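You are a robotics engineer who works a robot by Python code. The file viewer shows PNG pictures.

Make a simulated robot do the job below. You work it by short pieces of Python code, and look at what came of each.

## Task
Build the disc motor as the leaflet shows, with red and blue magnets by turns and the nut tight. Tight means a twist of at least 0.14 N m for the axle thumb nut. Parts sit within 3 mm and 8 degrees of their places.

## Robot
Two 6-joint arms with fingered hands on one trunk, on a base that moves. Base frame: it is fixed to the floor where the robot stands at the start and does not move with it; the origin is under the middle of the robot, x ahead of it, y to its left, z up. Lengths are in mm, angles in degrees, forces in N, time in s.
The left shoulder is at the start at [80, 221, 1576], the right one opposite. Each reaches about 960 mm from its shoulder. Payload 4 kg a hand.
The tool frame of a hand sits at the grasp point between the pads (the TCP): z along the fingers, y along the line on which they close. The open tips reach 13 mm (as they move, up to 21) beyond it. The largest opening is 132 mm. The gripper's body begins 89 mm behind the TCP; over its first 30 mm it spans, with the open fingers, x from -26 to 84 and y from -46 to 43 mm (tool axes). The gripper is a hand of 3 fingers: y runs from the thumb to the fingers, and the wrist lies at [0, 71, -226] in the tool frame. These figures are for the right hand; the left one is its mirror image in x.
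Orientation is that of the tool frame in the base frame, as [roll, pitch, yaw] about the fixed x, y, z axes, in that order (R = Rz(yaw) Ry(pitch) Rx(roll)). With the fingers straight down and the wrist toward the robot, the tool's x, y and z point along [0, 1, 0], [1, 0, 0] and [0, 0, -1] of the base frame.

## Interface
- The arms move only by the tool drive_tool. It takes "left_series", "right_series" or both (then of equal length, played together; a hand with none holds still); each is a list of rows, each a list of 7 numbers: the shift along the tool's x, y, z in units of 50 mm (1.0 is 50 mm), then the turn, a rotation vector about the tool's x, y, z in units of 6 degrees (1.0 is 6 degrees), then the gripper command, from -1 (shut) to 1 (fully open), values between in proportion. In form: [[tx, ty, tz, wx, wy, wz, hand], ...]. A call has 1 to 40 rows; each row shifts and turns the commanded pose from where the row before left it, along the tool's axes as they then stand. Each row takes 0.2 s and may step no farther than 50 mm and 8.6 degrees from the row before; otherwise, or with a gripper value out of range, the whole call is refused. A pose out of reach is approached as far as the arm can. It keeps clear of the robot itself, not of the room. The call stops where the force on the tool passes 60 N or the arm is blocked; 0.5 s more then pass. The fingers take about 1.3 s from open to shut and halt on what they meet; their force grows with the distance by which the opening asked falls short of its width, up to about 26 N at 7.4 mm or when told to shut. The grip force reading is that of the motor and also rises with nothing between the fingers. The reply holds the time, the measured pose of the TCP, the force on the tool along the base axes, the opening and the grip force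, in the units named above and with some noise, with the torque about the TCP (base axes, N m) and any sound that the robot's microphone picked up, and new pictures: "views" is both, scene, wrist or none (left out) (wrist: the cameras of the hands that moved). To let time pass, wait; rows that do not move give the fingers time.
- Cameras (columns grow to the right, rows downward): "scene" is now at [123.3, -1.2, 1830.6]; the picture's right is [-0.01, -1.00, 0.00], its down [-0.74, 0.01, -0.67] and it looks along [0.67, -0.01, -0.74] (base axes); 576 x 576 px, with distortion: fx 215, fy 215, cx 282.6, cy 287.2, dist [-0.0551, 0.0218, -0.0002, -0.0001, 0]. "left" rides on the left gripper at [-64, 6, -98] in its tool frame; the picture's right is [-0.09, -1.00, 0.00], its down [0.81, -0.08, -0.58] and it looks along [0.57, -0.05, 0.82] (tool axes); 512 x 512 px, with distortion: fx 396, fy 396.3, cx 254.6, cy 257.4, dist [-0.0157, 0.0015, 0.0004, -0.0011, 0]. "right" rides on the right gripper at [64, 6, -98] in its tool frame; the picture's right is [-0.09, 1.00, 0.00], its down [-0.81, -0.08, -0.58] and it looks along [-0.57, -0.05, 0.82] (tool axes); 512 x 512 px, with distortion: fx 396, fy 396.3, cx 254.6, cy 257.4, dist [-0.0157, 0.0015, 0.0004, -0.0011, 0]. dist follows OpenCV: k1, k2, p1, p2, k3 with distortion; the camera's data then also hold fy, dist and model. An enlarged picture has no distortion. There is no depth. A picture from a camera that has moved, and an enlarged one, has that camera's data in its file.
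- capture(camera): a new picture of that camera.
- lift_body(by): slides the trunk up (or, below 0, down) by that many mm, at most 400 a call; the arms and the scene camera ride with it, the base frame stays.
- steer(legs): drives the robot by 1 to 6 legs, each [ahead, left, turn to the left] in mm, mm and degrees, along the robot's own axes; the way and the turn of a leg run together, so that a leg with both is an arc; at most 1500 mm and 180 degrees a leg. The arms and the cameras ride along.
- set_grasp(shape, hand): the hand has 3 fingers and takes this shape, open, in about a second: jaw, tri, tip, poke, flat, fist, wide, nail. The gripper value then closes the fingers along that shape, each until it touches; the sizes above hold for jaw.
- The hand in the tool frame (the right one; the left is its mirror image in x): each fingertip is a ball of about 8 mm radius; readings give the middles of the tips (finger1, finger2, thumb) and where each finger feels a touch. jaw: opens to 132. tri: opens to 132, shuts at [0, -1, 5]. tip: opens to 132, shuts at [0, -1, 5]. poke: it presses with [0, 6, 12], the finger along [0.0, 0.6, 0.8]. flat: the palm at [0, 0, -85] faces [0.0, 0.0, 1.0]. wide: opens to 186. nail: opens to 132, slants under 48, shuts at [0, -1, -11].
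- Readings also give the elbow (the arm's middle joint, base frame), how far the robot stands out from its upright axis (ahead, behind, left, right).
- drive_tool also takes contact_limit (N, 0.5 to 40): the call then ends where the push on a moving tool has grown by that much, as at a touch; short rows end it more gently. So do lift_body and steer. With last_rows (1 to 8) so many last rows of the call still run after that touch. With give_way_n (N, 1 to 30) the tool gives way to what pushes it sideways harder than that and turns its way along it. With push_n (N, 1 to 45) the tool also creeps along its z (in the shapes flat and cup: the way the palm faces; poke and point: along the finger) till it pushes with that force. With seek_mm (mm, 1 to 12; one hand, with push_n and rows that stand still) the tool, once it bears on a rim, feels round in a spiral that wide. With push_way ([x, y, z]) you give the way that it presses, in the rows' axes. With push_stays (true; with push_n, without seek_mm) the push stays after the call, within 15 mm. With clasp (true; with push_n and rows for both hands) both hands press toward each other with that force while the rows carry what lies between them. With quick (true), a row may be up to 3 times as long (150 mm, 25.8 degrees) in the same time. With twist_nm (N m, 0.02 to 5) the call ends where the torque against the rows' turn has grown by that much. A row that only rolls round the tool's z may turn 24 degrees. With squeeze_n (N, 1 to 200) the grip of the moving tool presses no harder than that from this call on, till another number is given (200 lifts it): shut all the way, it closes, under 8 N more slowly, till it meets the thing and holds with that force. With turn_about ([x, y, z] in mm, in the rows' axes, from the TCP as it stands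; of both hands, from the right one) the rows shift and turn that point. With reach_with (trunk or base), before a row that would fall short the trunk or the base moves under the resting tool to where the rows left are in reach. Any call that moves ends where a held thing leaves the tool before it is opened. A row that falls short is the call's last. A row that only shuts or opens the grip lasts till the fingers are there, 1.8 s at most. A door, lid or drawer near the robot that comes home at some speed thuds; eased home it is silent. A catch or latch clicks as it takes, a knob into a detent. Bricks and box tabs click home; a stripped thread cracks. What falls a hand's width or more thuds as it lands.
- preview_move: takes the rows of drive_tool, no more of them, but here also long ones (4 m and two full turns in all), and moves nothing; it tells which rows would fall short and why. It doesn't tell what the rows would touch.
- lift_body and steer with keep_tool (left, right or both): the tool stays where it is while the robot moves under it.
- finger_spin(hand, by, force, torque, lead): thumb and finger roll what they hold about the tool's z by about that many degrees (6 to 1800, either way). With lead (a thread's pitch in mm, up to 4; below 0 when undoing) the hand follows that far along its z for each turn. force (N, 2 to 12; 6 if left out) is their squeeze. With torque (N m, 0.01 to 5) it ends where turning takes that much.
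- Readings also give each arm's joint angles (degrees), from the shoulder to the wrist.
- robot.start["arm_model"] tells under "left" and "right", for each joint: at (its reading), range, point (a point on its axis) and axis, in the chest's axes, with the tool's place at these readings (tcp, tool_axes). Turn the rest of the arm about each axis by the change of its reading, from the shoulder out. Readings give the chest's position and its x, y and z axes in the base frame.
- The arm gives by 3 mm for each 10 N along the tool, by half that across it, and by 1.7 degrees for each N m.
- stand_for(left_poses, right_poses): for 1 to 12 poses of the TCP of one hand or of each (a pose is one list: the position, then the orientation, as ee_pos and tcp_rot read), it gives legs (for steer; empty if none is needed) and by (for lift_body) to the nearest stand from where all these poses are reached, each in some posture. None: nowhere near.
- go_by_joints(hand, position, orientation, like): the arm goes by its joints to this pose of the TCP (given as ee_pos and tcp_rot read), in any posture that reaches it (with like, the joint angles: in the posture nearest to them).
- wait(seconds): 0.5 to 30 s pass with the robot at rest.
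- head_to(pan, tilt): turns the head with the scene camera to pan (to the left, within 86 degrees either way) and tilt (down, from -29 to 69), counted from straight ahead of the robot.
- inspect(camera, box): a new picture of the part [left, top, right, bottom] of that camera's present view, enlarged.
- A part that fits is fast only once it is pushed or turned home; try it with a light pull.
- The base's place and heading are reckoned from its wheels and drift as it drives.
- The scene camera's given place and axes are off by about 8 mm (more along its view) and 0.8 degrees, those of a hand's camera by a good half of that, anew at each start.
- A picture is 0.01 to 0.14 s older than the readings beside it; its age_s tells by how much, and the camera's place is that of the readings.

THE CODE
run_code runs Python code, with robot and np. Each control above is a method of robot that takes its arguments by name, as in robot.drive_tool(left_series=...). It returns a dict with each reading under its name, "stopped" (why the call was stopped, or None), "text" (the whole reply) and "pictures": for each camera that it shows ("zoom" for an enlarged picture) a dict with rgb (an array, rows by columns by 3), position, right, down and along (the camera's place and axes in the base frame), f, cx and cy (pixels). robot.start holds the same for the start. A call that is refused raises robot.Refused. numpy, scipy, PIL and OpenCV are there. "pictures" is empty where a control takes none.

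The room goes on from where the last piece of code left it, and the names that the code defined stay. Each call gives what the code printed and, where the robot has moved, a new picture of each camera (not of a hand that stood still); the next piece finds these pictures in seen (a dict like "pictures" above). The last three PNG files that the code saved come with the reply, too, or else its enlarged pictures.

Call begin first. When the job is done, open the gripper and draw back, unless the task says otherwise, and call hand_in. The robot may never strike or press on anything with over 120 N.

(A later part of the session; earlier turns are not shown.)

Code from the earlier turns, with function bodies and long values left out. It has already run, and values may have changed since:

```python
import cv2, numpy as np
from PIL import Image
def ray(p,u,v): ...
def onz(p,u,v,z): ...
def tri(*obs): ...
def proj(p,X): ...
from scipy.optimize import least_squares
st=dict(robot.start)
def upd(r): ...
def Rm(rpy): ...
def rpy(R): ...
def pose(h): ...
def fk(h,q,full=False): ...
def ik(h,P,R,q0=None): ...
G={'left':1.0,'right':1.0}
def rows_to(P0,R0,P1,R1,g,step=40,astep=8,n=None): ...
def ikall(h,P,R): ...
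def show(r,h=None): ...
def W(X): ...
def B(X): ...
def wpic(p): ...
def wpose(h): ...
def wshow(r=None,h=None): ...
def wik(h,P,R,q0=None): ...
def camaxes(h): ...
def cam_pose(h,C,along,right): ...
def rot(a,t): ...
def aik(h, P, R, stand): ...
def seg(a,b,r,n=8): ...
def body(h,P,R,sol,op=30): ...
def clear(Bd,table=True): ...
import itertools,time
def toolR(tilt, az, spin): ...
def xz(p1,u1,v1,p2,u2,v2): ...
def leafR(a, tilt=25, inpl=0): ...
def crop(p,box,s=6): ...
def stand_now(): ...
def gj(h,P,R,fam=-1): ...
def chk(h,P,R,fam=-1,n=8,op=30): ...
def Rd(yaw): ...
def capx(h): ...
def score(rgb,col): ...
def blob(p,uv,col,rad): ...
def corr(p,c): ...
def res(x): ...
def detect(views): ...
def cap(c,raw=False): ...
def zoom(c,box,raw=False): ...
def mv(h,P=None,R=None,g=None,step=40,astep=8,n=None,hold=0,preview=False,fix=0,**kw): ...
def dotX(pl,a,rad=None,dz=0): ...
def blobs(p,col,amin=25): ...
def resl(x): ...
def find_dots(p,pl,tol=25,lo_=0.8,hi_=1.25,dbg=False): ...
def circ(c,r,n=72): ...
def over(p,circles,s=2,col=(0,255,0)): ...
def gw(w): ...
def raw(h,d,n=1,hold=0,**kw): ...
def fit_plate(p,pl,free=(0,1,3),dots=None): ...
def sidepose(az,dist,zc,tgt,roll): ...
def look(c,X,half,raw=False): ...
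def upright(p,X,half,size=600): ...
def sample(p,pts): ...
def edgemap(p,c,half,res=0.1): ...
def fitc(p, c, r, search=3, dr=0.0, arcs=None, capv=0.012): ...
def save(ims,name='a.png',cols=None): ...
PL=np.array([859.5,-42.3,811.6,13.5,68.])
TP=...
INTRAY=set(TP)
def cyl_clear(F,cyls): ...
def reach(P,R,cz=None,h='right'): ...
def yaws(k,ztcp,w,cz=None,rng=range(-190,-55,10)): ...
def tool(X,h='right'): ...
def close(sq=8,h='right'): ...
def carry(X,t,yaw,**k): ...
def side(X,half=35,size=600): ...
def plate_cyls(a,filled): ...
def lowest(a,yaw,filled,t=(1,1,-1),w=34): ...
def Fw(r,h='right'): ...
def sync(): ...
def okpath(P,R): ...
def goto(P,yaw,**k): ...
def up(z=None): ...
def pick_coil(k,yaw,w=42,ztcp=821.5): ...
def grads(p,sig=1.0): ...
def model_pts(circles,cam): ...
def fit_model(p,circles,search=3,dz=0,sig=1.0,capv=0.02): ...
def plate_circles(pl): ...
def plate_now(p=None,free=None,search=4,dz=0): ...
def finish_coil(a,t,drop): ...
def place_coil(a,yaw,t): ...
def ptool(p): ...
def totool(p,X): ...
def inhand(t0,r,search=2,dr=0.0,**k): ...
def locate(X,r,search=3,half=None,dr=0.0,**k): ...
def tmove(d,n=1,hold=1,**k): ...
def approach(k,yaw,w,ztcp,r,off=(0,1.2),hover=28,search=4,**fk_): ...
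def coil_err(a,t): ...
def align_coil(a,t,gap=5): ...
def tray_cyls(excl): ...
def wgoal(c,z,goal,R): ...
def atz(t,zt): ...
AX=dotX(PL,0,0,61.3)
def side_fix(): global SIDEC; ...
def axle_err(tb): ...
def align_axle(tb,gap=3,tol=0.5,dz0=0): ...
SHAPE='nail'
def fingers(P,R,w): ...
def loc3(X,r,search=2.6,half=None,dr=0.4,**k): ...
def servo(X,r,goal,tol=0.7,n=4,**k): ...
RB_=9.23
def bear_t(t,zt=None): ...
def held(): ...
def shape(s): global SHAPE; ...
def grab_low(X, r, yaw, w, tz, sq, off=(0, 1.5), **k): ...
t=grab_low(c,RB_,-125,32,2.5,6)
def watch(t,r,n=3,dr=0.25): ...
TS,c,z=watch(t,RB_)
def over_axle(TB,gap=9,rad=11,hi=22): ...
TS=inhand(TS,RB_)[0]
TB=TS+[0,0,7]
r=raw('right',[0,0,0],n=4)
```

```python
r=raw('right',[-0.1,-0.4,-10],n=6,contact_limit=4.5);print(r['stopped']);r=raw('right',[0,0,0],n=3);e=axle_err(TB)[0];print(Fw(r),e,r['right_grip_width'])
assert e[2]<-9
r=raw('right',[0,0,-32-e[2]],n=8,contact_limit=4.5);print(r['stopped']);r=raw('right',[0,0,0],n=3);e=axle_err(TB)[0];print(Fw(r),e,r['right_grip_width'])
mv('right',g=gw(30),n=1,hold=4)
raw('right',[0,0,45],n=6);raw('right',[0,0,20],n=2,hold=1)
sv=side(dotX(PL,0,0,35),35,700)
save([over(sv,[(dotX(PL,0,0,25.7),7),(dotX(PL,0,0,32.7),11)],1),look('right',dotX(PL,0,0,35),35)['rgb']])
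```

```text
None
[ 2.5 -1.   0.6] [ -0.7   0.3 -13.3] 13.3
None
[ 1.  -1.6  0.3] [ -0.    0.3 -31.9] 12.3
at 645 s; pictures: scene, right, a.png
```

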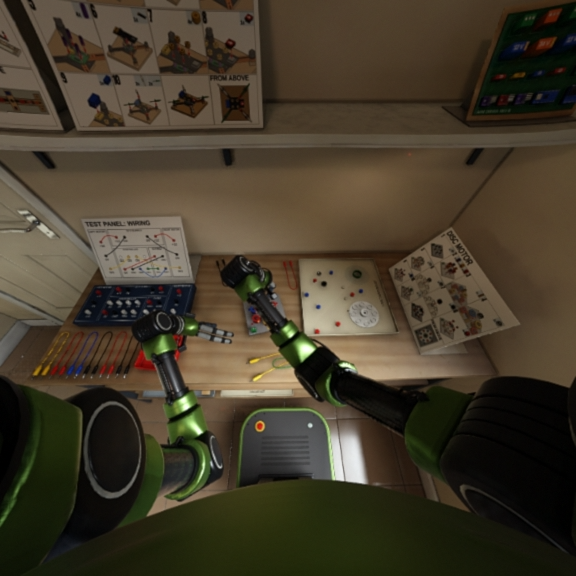

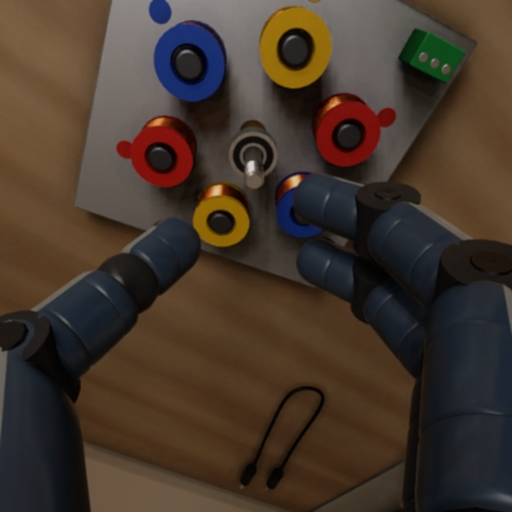

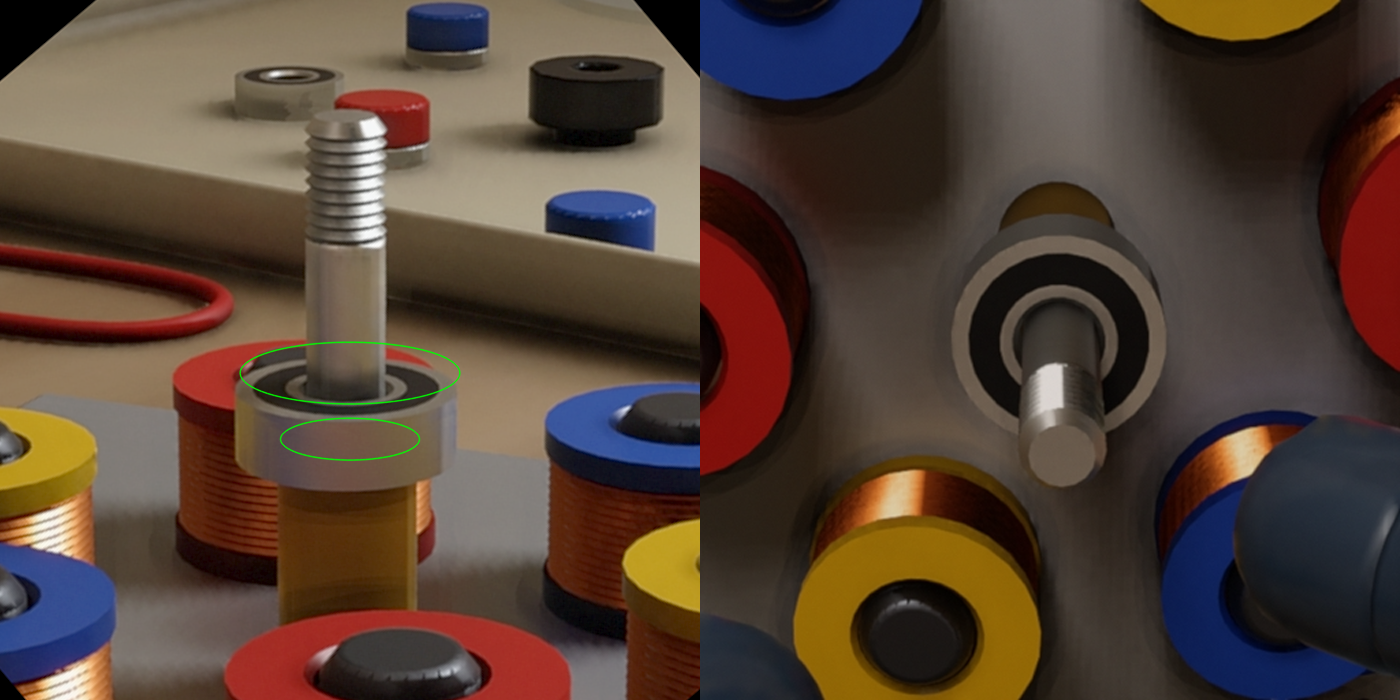

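```python
goto([870,-400,890],-135,g=gw(60))
zr1=look('right',[851,-457,812],72)
goto([851,-457,865],-150,hold=2)
zr2=look('right',[851,-457,812],72)
sv=side([851,-457,812],70,700)
save([zr1['rgb'],zr2['rgb'],sv['rgb']])
```

```text
at 650 s; pictures: scene, right
```

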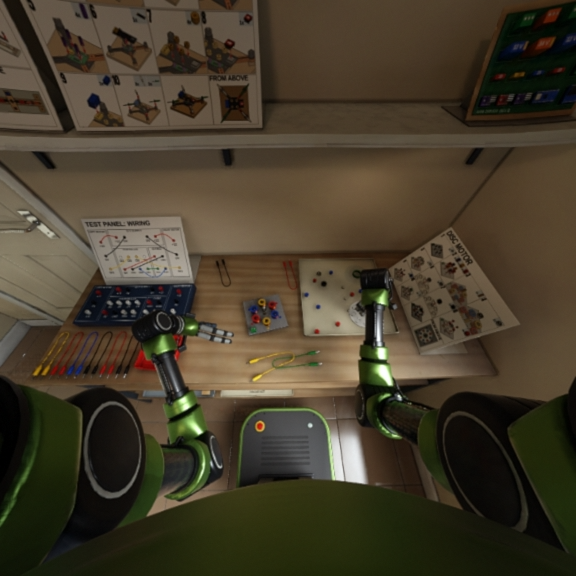

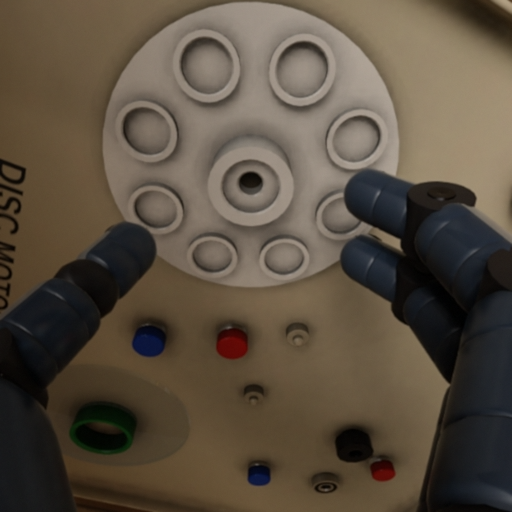

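```python
import os,glob
print(len(os.listdir('.')),os.path.getmtime('a.png')-time.time())
np.set_printoptions(precision=2)
for zz_ in(zr1,zr2):
    h=fitc(zz_,[851,-457,819.5],17,search=3,dr=1.2);print('hub',h)
    print('recess',fitc(zz_,h[0],12,search=0.4,dr=1))
    print('disc',fitc(zz_,[*h[0][:2],806],62,search=2,dr=2.4))
np.set_printoptions(precision=1)
save([over(zr2,[h[:2]],2),sv['rgb']],'c.png')
```

```text
12 -16.456289052963257
hub (array([ 849.7 , -458.31,  819.5 ]), 17.128765937790885, 0.6646236768556112)
recess (array([ 849.58, -458.14,  819.5 ]), 11.202017628899942, 0.7718328689824612)
disc (array([ 849.18, -458.04,  806.  ]), 61.92706011083465, 0.5395290126829582)
hub (array([ 850.32, -458.14,  819.5 ]), 17.196108322747797, 0.919448202348259)
recess (array([ 849.71, -458.43,  819.5 ]), 11.379675172497688, 0.9938575093765526)
disc (array([ 849.31, -458.3 ,  806.  ]), 62.19883992953352, 0.7233377548821268)
at 650 s; pictures: none, as the robot has not moved
```

```python
_save=save
def save(ims,name='a.png',cols=None):
    _save(ims,name,cols);im=Image.open(name)
    if im.width>1800: im.resize((1800,int(im.height*1800/im.width)),Image.LANCZOS).save(name)
save([over(zr2,[h[:2]],2),sv['rgb']],'c.png')
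```

```text
at 650 s; pictures: c.png
```

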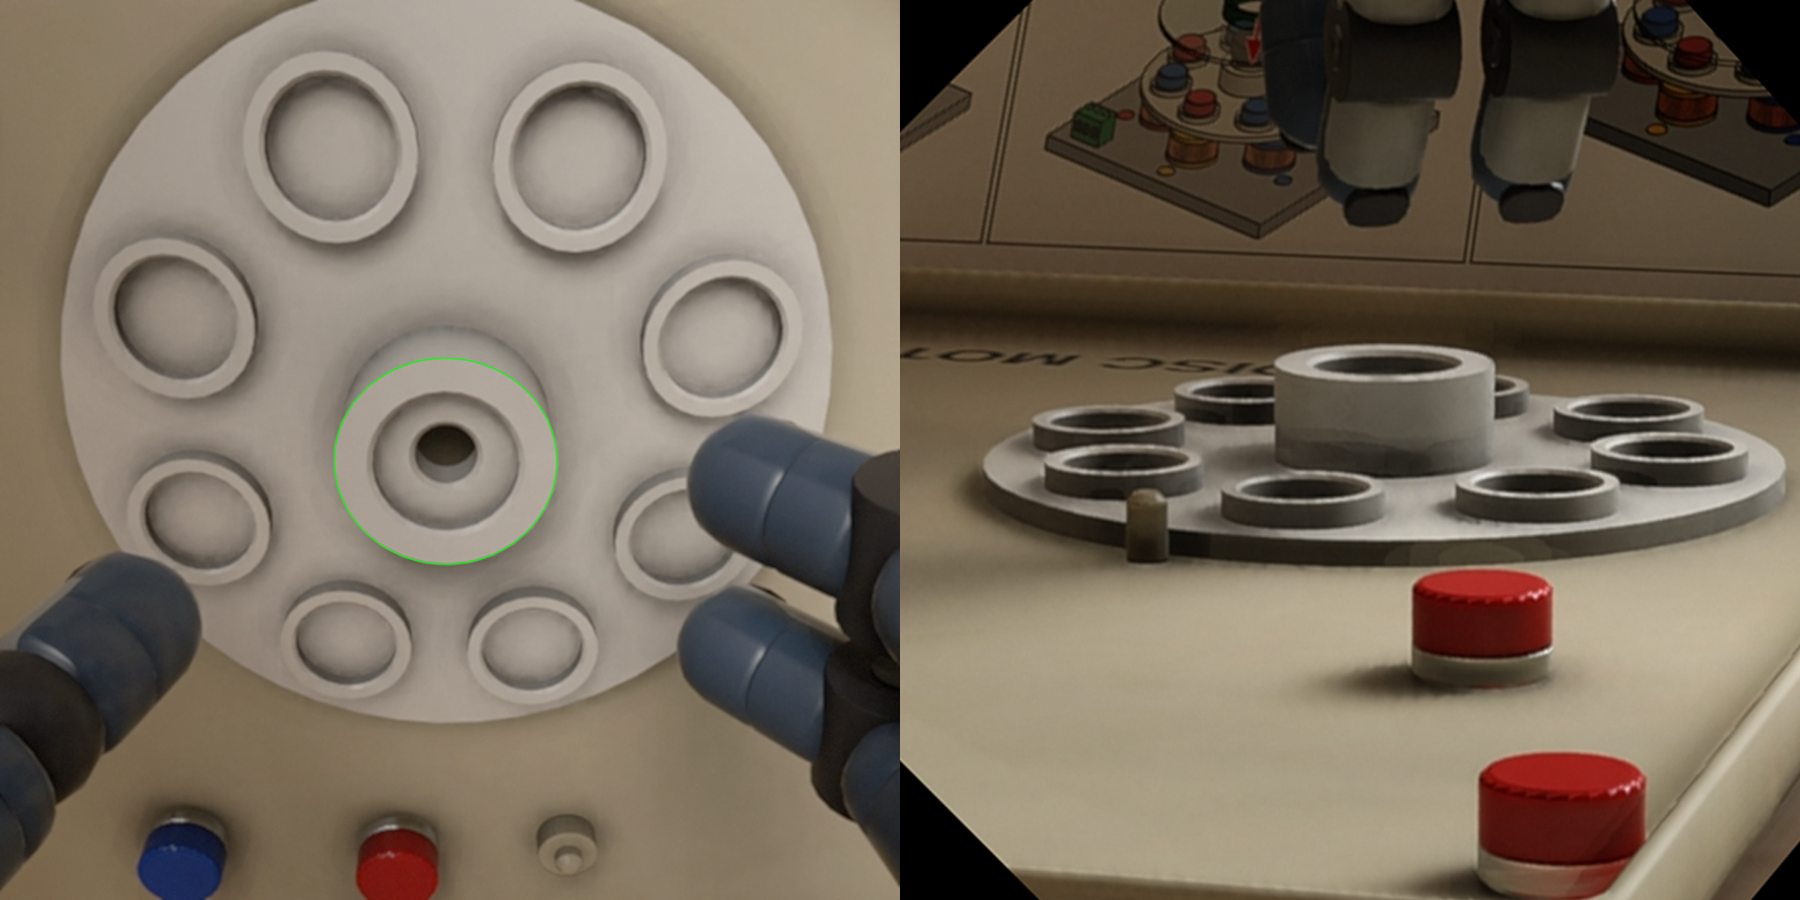

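```python
np.set_printoptions(precision=2)
cs=[]
for uv in[(331,147),(580,157),(722,338),(176,318),(199,521),(346,644),(532,650)]:
    X=onz(zr2,uv[0]*512/900,uv[1]*512/900,809);c,rr,sc=fitc(zr2,X,11.3,search=0.8,dr=0.6);ci,ri,si=fitc(zr2,c,9,search=0.3,dr=0.8);cs.append(c);print(c,round(rr,2),round(ri,2))
cs=np.array(cs);s=least_squares(lambda x:np.linalg.norm(cs[:,:2]-x[:2],axis=1)-x[2],[850,-458,45]);print(s.x)
ang=np.degrees(np.arctan2(cs[:,1]-s.x[1],cs[:,0]-s.x[0]))%45;print(ang)
np.set_printoptions(precision=1)
yaw=float(np.median(ang))-180
while yaw<-150: yaw+=45
print('yaw',yaw)
```

```text
[ 817.69 -490.26  809.  ] 12.08 9.45
[ 804.52 -457.96  809.  ] 12.12 9.54
[ 818.  -425.8  809. ] 12.16 9.48
[ 849.65 -503.64  809.  ] 12.08 9.4
[ 881.57 -490.42  809.  ] 12.09 9.41
[ 895.11 -458.4   809.  ] 12.07 9.42
[ 882.14 -426.19  809.  ] 12.08 9.47
[ 849.81 -458.16   45.37]
[44.98 44.75 44.5  44.8  44.55 44.7  44.67]
yaw -135.30076048017213
at 650 s; pictures: none, as the robot has not moved
```

```python
TP['hub']=[849.8,-458.2,820.3]
t=grab_low(TP['hub'],17.05,-135.3,37.5,1.5,10,off=(0,0),half=26,dr=0.5)
raw('right',[0,0,10],n=2,hold=1)
TS,c,z=watch(t,17.05,2,dr=0.4)
z=look('right',c-[0,0,10],72);P,R=ptool(z)
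pk=[(c+[45*np.cos(a),45*np.sin(a),-11],12) for a in np.radians(44.7+45*np.arange(8))]
save([over(z,[(c,17),(c-[0,0,15],62)]+pk,2),side(c-[0,0,8],70,700)['rgb']])
```

```text
t [-0.3  0.3 23.7] 0.9
  t [-0.  -0.7  5.4] 0.96
floor True
  at floor [-0.8 -0.6  3.6]
closed w 25.7 f 9.8 tips [[11.7, 20.6, 5.2], [-12.0, 20.2, 5.3], [-0.4, -21.1, 3.4]] touch [[9.1, 15.8, 4.7], [-9.1, 15.2, 5.1], [0.1, -14.3, 3.2]] F [-0.  -0.7  0.1]
25.6 10.2 [-1.   0.1  3.6] 17.08 0.77 [[8.5, 15.5, 5.0], [-9.1, 15.7, 5.8], [-0.1, -14.2, 4.0]]
25.6 10.3 [-1.   0.   3.6] 17.04 0.78 [[9.6, 16.2, 4.9], [-9.4, 14.7, 4.2], [-0.3, -15.3, 3.5]]
at 661 s; pictures: scene, right, a.png
```

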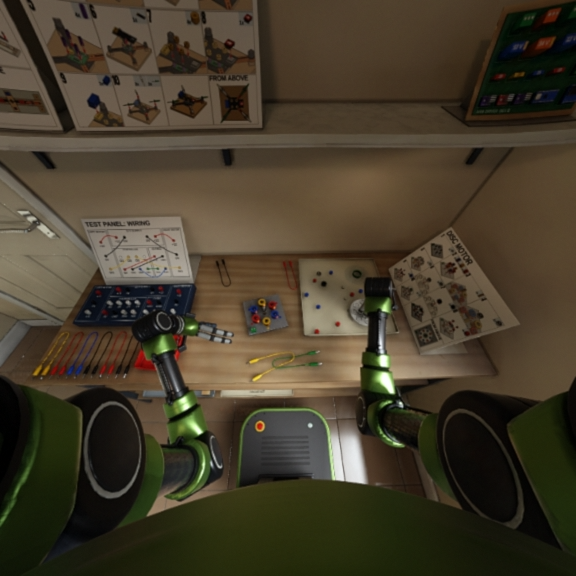

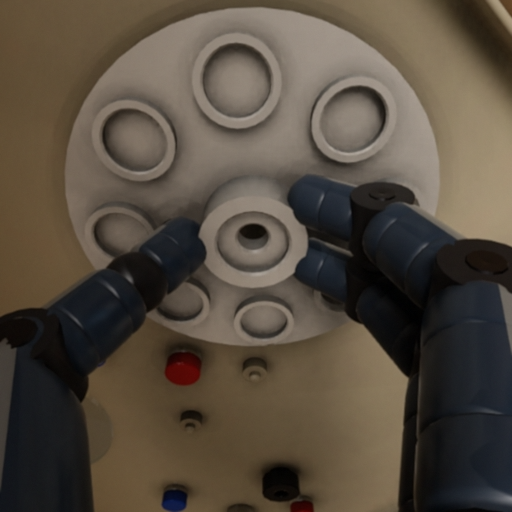

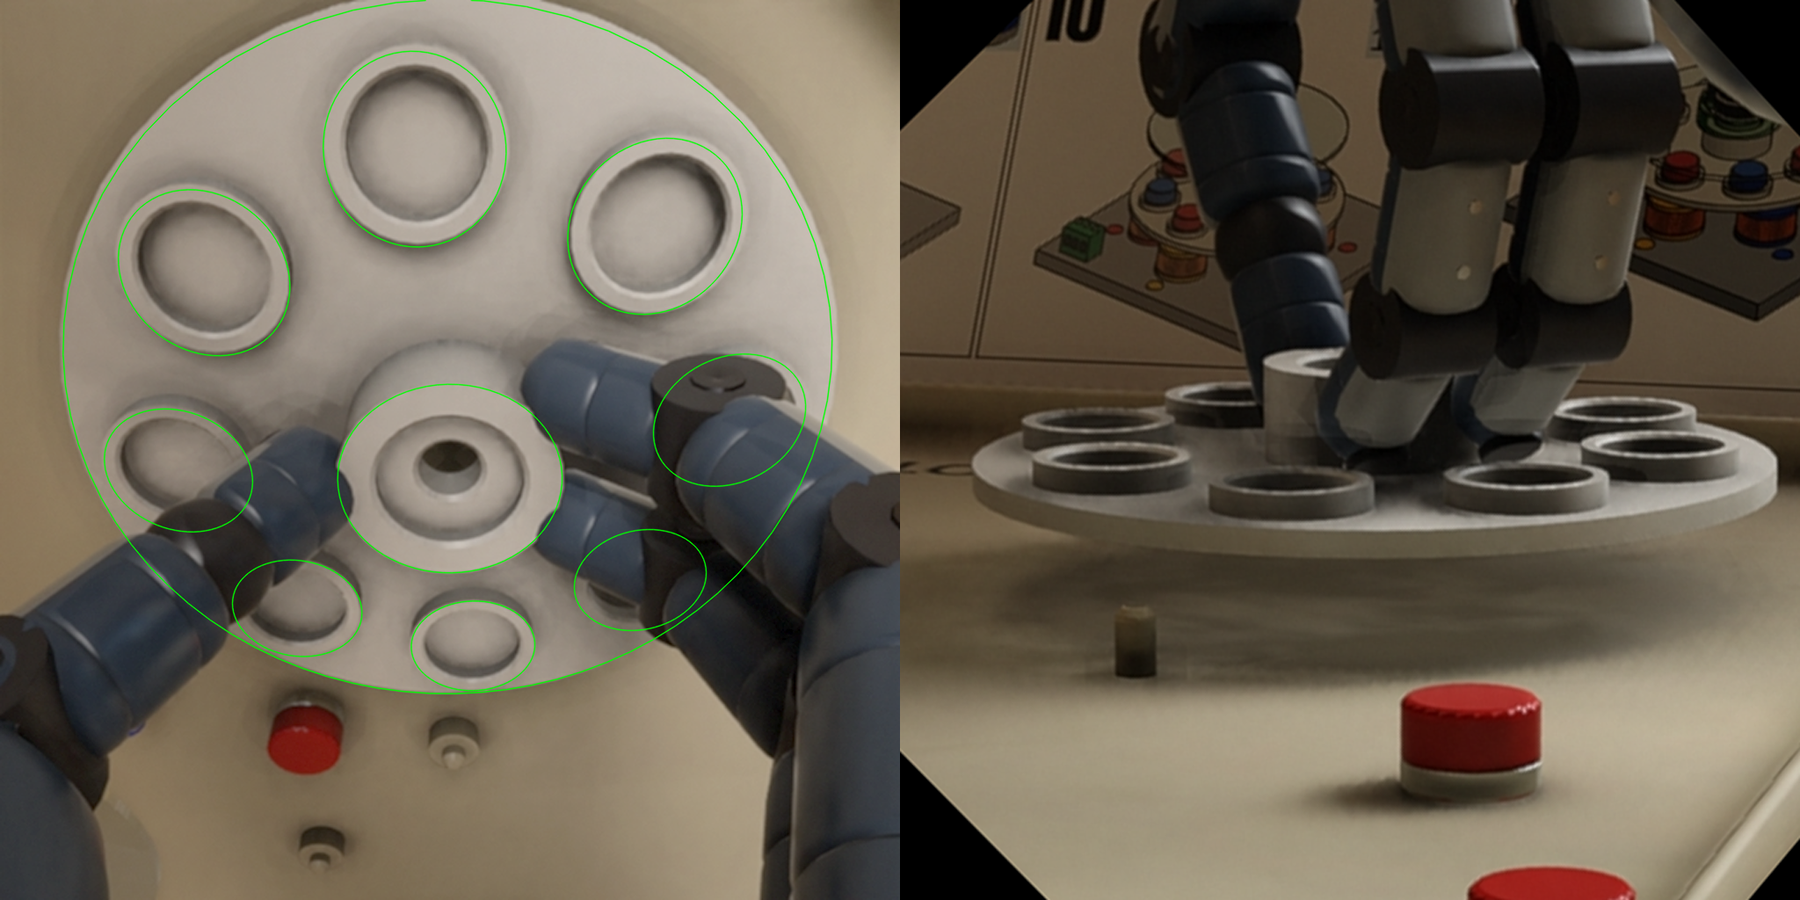

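```python
def rotor_circles(c,th,disc=True):
    o=[(c,17),(c,11.3)]+([(c-[0,0,15],62,'far'),(c-[0,0,15],62,'near')] if disc else [])
    for a in np.radians(th+45*np.arange(8)):
        X=c+[45*np.cos(a),45*np.sin(a),-11];o+=[(X,12),(X,9.35)]
    return o
p=cap('right');P,R=ptool(p);c=P+R@TS
d,sc,med=fit_model(p,rotor_circles(c,44.7),1.5,2.5,capv=0.012);print(d,sc,med);TS=totool(p,c+d);print(TS)
INTRAY.discard('hub')
TB=TS+[0,0,18];YR=-121.5
raw('right',[0,0,50],n=5);goto([860,-330,910],-128,step=20)
R=Rd(YR);goto(AX+[0,-100,20]-R@TB,YR,step=20,hold=3)
q,s1,s0=plate_now(search=3,dz=2);P,R_=ptool(lastp);e=P+R_@TB-dotX(q,0,0,61.3);print(q,s1,s0,e,st['right_grip_width'])
save([over(lastp,[x[:2] for x in plate_circles(q)],2)])
```

```text
[-0.7 -0.5  0.6] 0.6609043915017287 0.4514239234246301
[-0.1  0.2  3. ]
[860.1 -44.7 813.4  13.5  68. ] 0.2 0.14 [ -1.8 -93.8  16.7] 25.6
at 668 s; pictures: scene, right, a.png
```

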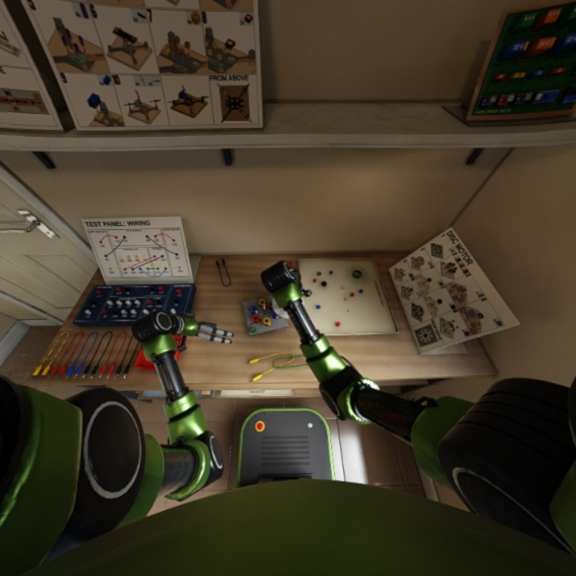

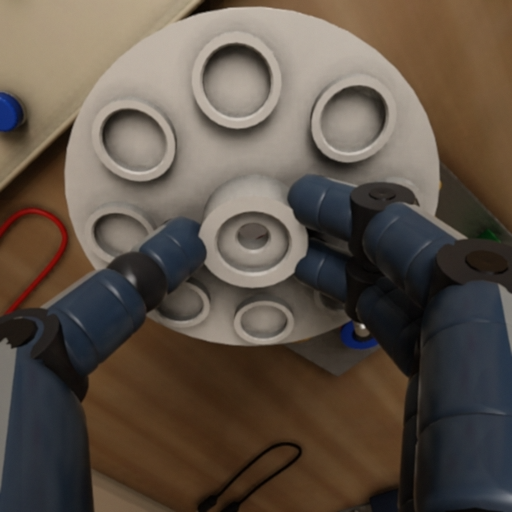

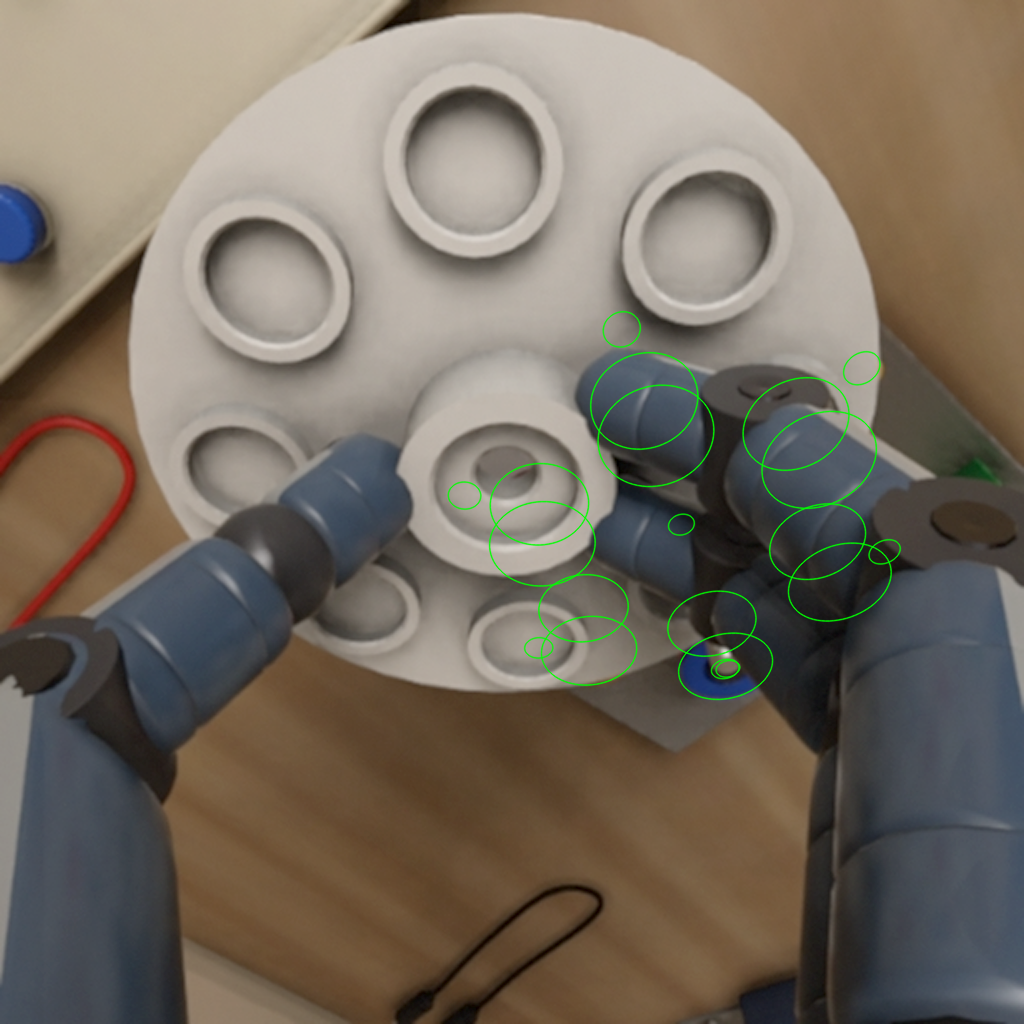

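```python
R=Rd(YR);mv('right',AX+[0,0,16]-R@TB,R,step=15,hold=2);mv('right',AX+[0,0,4]-R@TB,R,step=5,hold=3)
def rotor_side():
    p=cap('right');P,R=ptool(p);c=P+R@TS
    sv=side(AX+[0,0,0],76,900)
    d1,s1,m1=fit_model(sv,[(c-[0,0,15],62,'far'),(c-[0,0,15],62,'near'),(c-[0,0,18],62,'near')]+rotor_circles(c,13.5)[4:],3,3,capv=0.012)
    cc=[x for x in plate_circles(PL)[8:]]
    d2,s2,m2=fit_model(sv,cc,3,3)
    e=c-[0,0,18]+d1-(AX+d2)
    print('dead',P+R@TB-AX,'read',wpose('right')[0]+R@TB-AX,'side',e,'across',round(e@sv['right'],2),round(s1,2),round(s2,2))
    return e,over(sv,[x[:2] for x in rotor_circles(c+d1,13.5)]+[(x[0]+d2,x[1]) for x in cc],1),sv
e,im,sv=rotor_side();save([im,look('right',AX+[0,0,10],22)['rgb']])
```

```text
dead [0.7 0.7 5.6] read [0.5 1.7 4.5] side [1.5 0.6 5. ] across -1.54 0.51 0.66
at 671 s; pictures: scene, right, a.png
```

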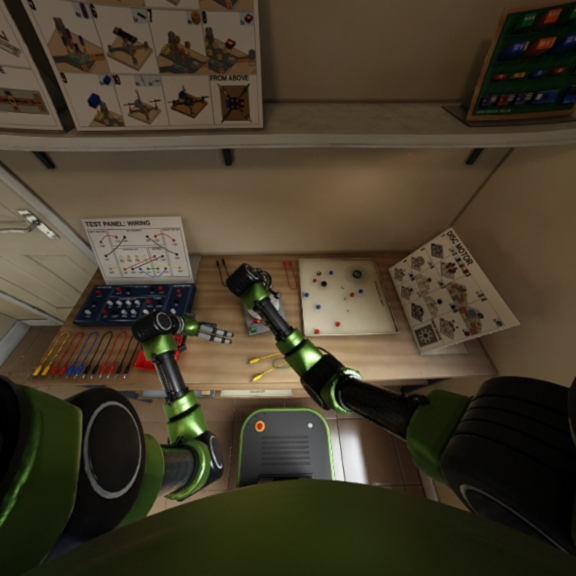

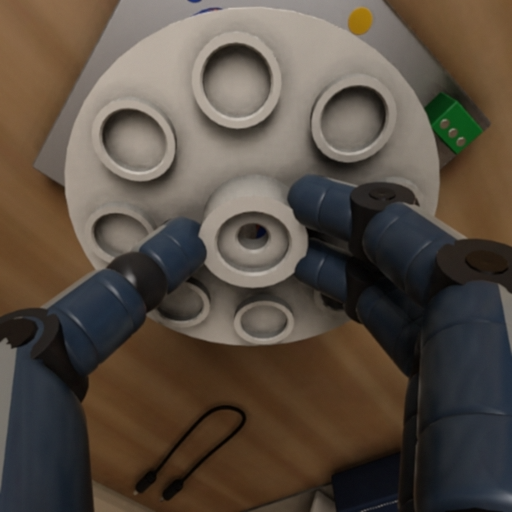

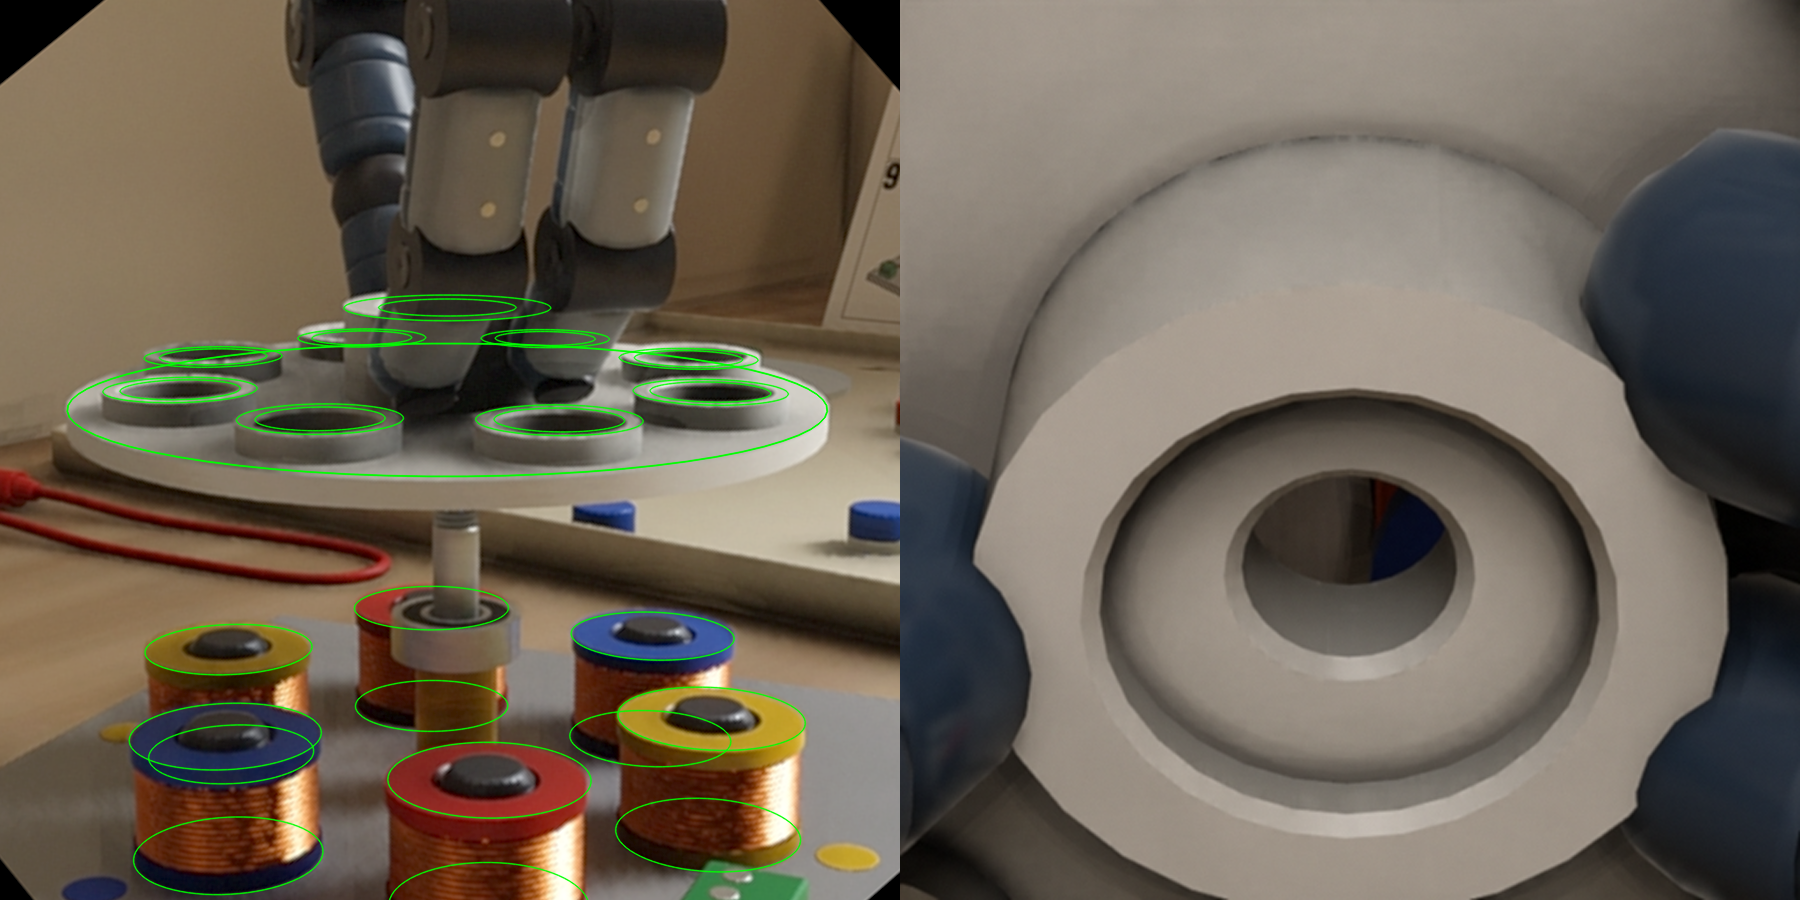

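```python
z=look('right',AX+[0,0,10],14);P,R=ptool(z)
im=over(z,[(dotX(PL,0,0,h),4) for h in(33,40,47,54,61)]+[(dotX(PL,60,45,20),15,(255,0,0)),(dotX(PL,60,45,0),15,(255,0,0))],2)
p=cap('right');im2=over(p,[x[:2] for x in plate_circles(PL)[:6]],2)
save([im,im2])
```

```text
at 671 s; pictures: a.png
```

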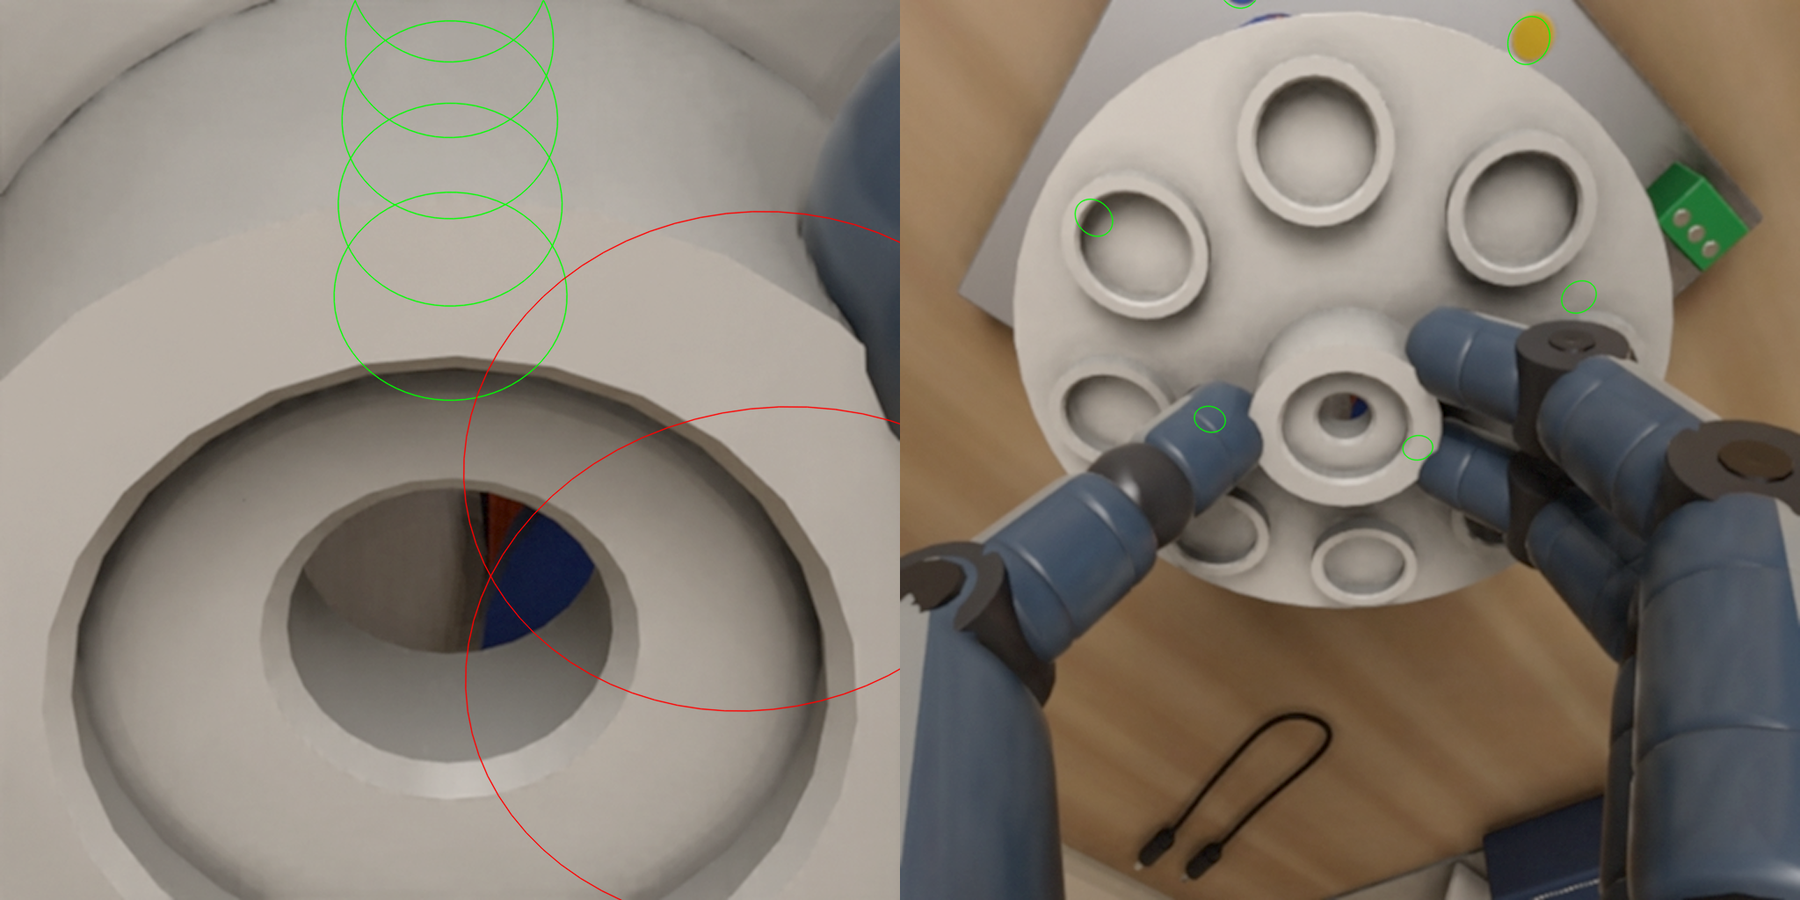

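```python
raw('right',[-1.2,-0.6,-3],n=1,hold=3);e,im,sv=rotor_side()
r=raw('right',[0,0,-20],n=12,contact_limit=3);print(r['stopped']);r=raw('right',[0,0,0],n=3);print(Fw(r));e,im,sv=rotor_side()
save([im,look('right',AX+[0,0,0],22)['rgb']])
```

```text
dead [1.4 0.2 2.5] read [-0.5  0.5  1.6] side [-0.5  1.3  2.8] across -0.41 0.52 0.65
None
[-0.1 -0.2 -0.5]
dead [ -0.8   1.  -20.2] read [ -0.4   1.1 -20.8] side [ -3.    3.4 -18.3] across 0.29 0.52 0.46
at 675 s; pictures: scene, right, a.png
```

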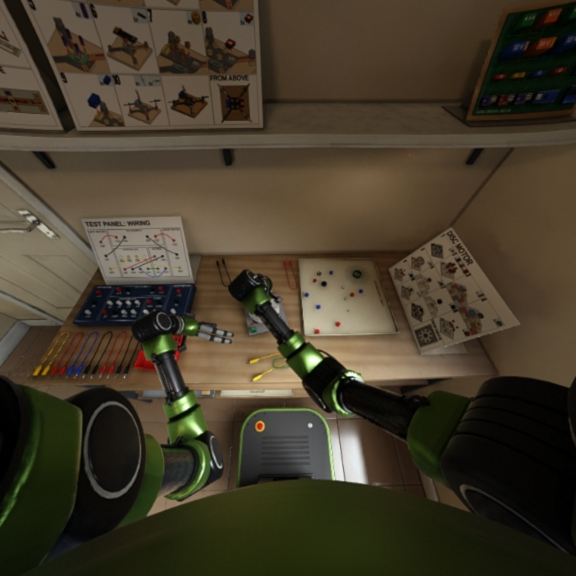

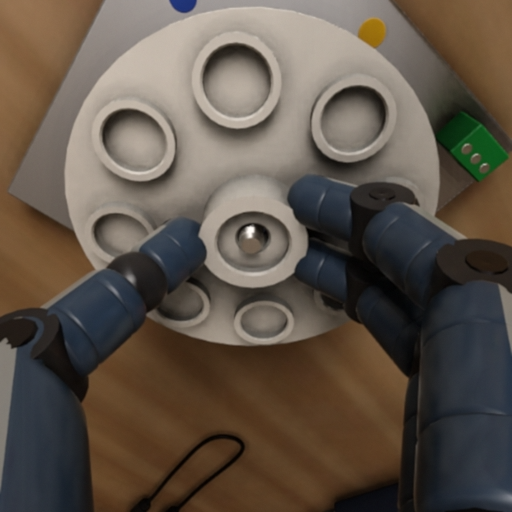

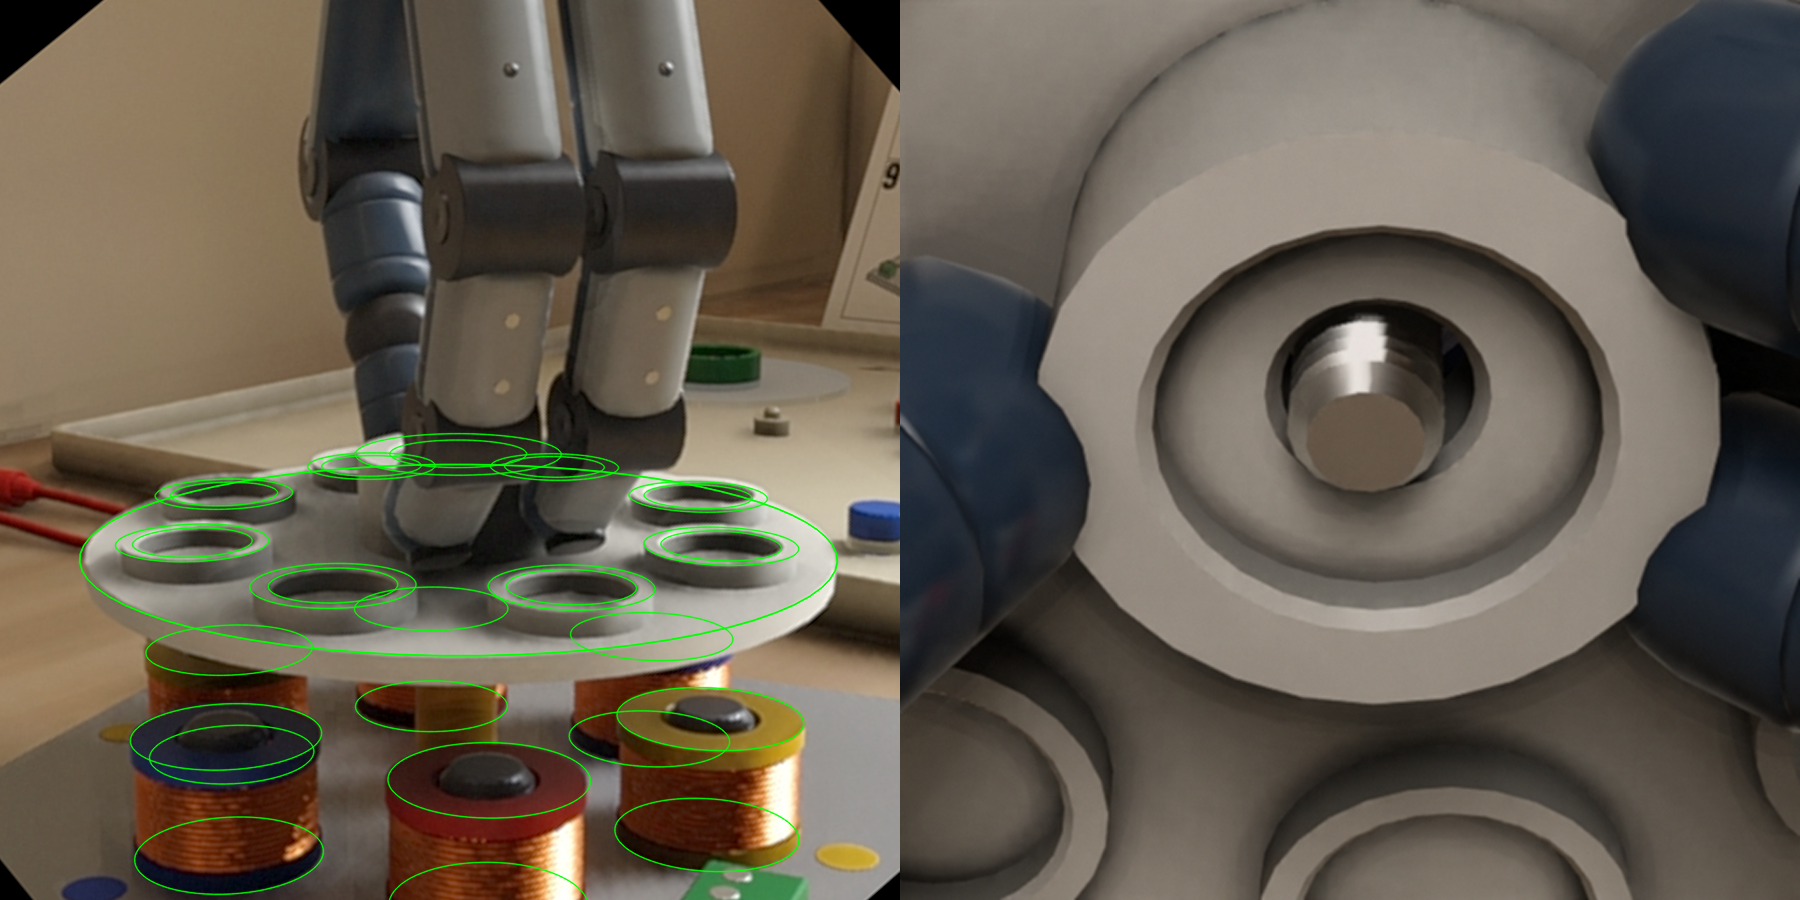

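```python
def rotor_h():
    q=PL;p=cap('right');P,R=ptool(p);c=P+R@TS
    z=look('right',AX,14);a,rr,sc=fitc(z,AX,2.9,search=3,dr=0.0)
    return (c-PL[:3]),totool(z,a)-TS,round(sc,2),z
tmove([0,-0.7,0],hold=1)
r=raw('right',[0,0,-18],n=14,contact_limit=4);print(r['stopped']);r=raw('right',[0,0,0],n=4);print(Fw(r));wshow(r,'right')
a,b,sc,z=rotor_h();print('hub top over plate',a,'axle top in hub frame',b,sc)
e,im,sv=rotor_side();save([im,look('right',AX+[0,0,-10],22)['rgb']])
```

```text
None
[0.2 0.1 1.4]
stopped=None t=679.9
 right P [861.1 -42.6 857.1] rpy [-179.8    0.2 -121.5] F [0.6 0.5 1.9] M [0.04, -0.02, -0.01] w 25.2 gf 9.7 q [-40, 23, 0, 83, -38, -90, -114]
hub top over plate [ 0.4  0.3 42. ] axle top in hub frame [  1.7   0.6 -19.3] 0.73
dead [  0.5   0.4 -37.3] read [  1.6  -0.1 -36.8] side [ -1.1   2.  -34.4] across -0.32 0.56 0.32
at 680 s; pictures: scene, right, a.png
```

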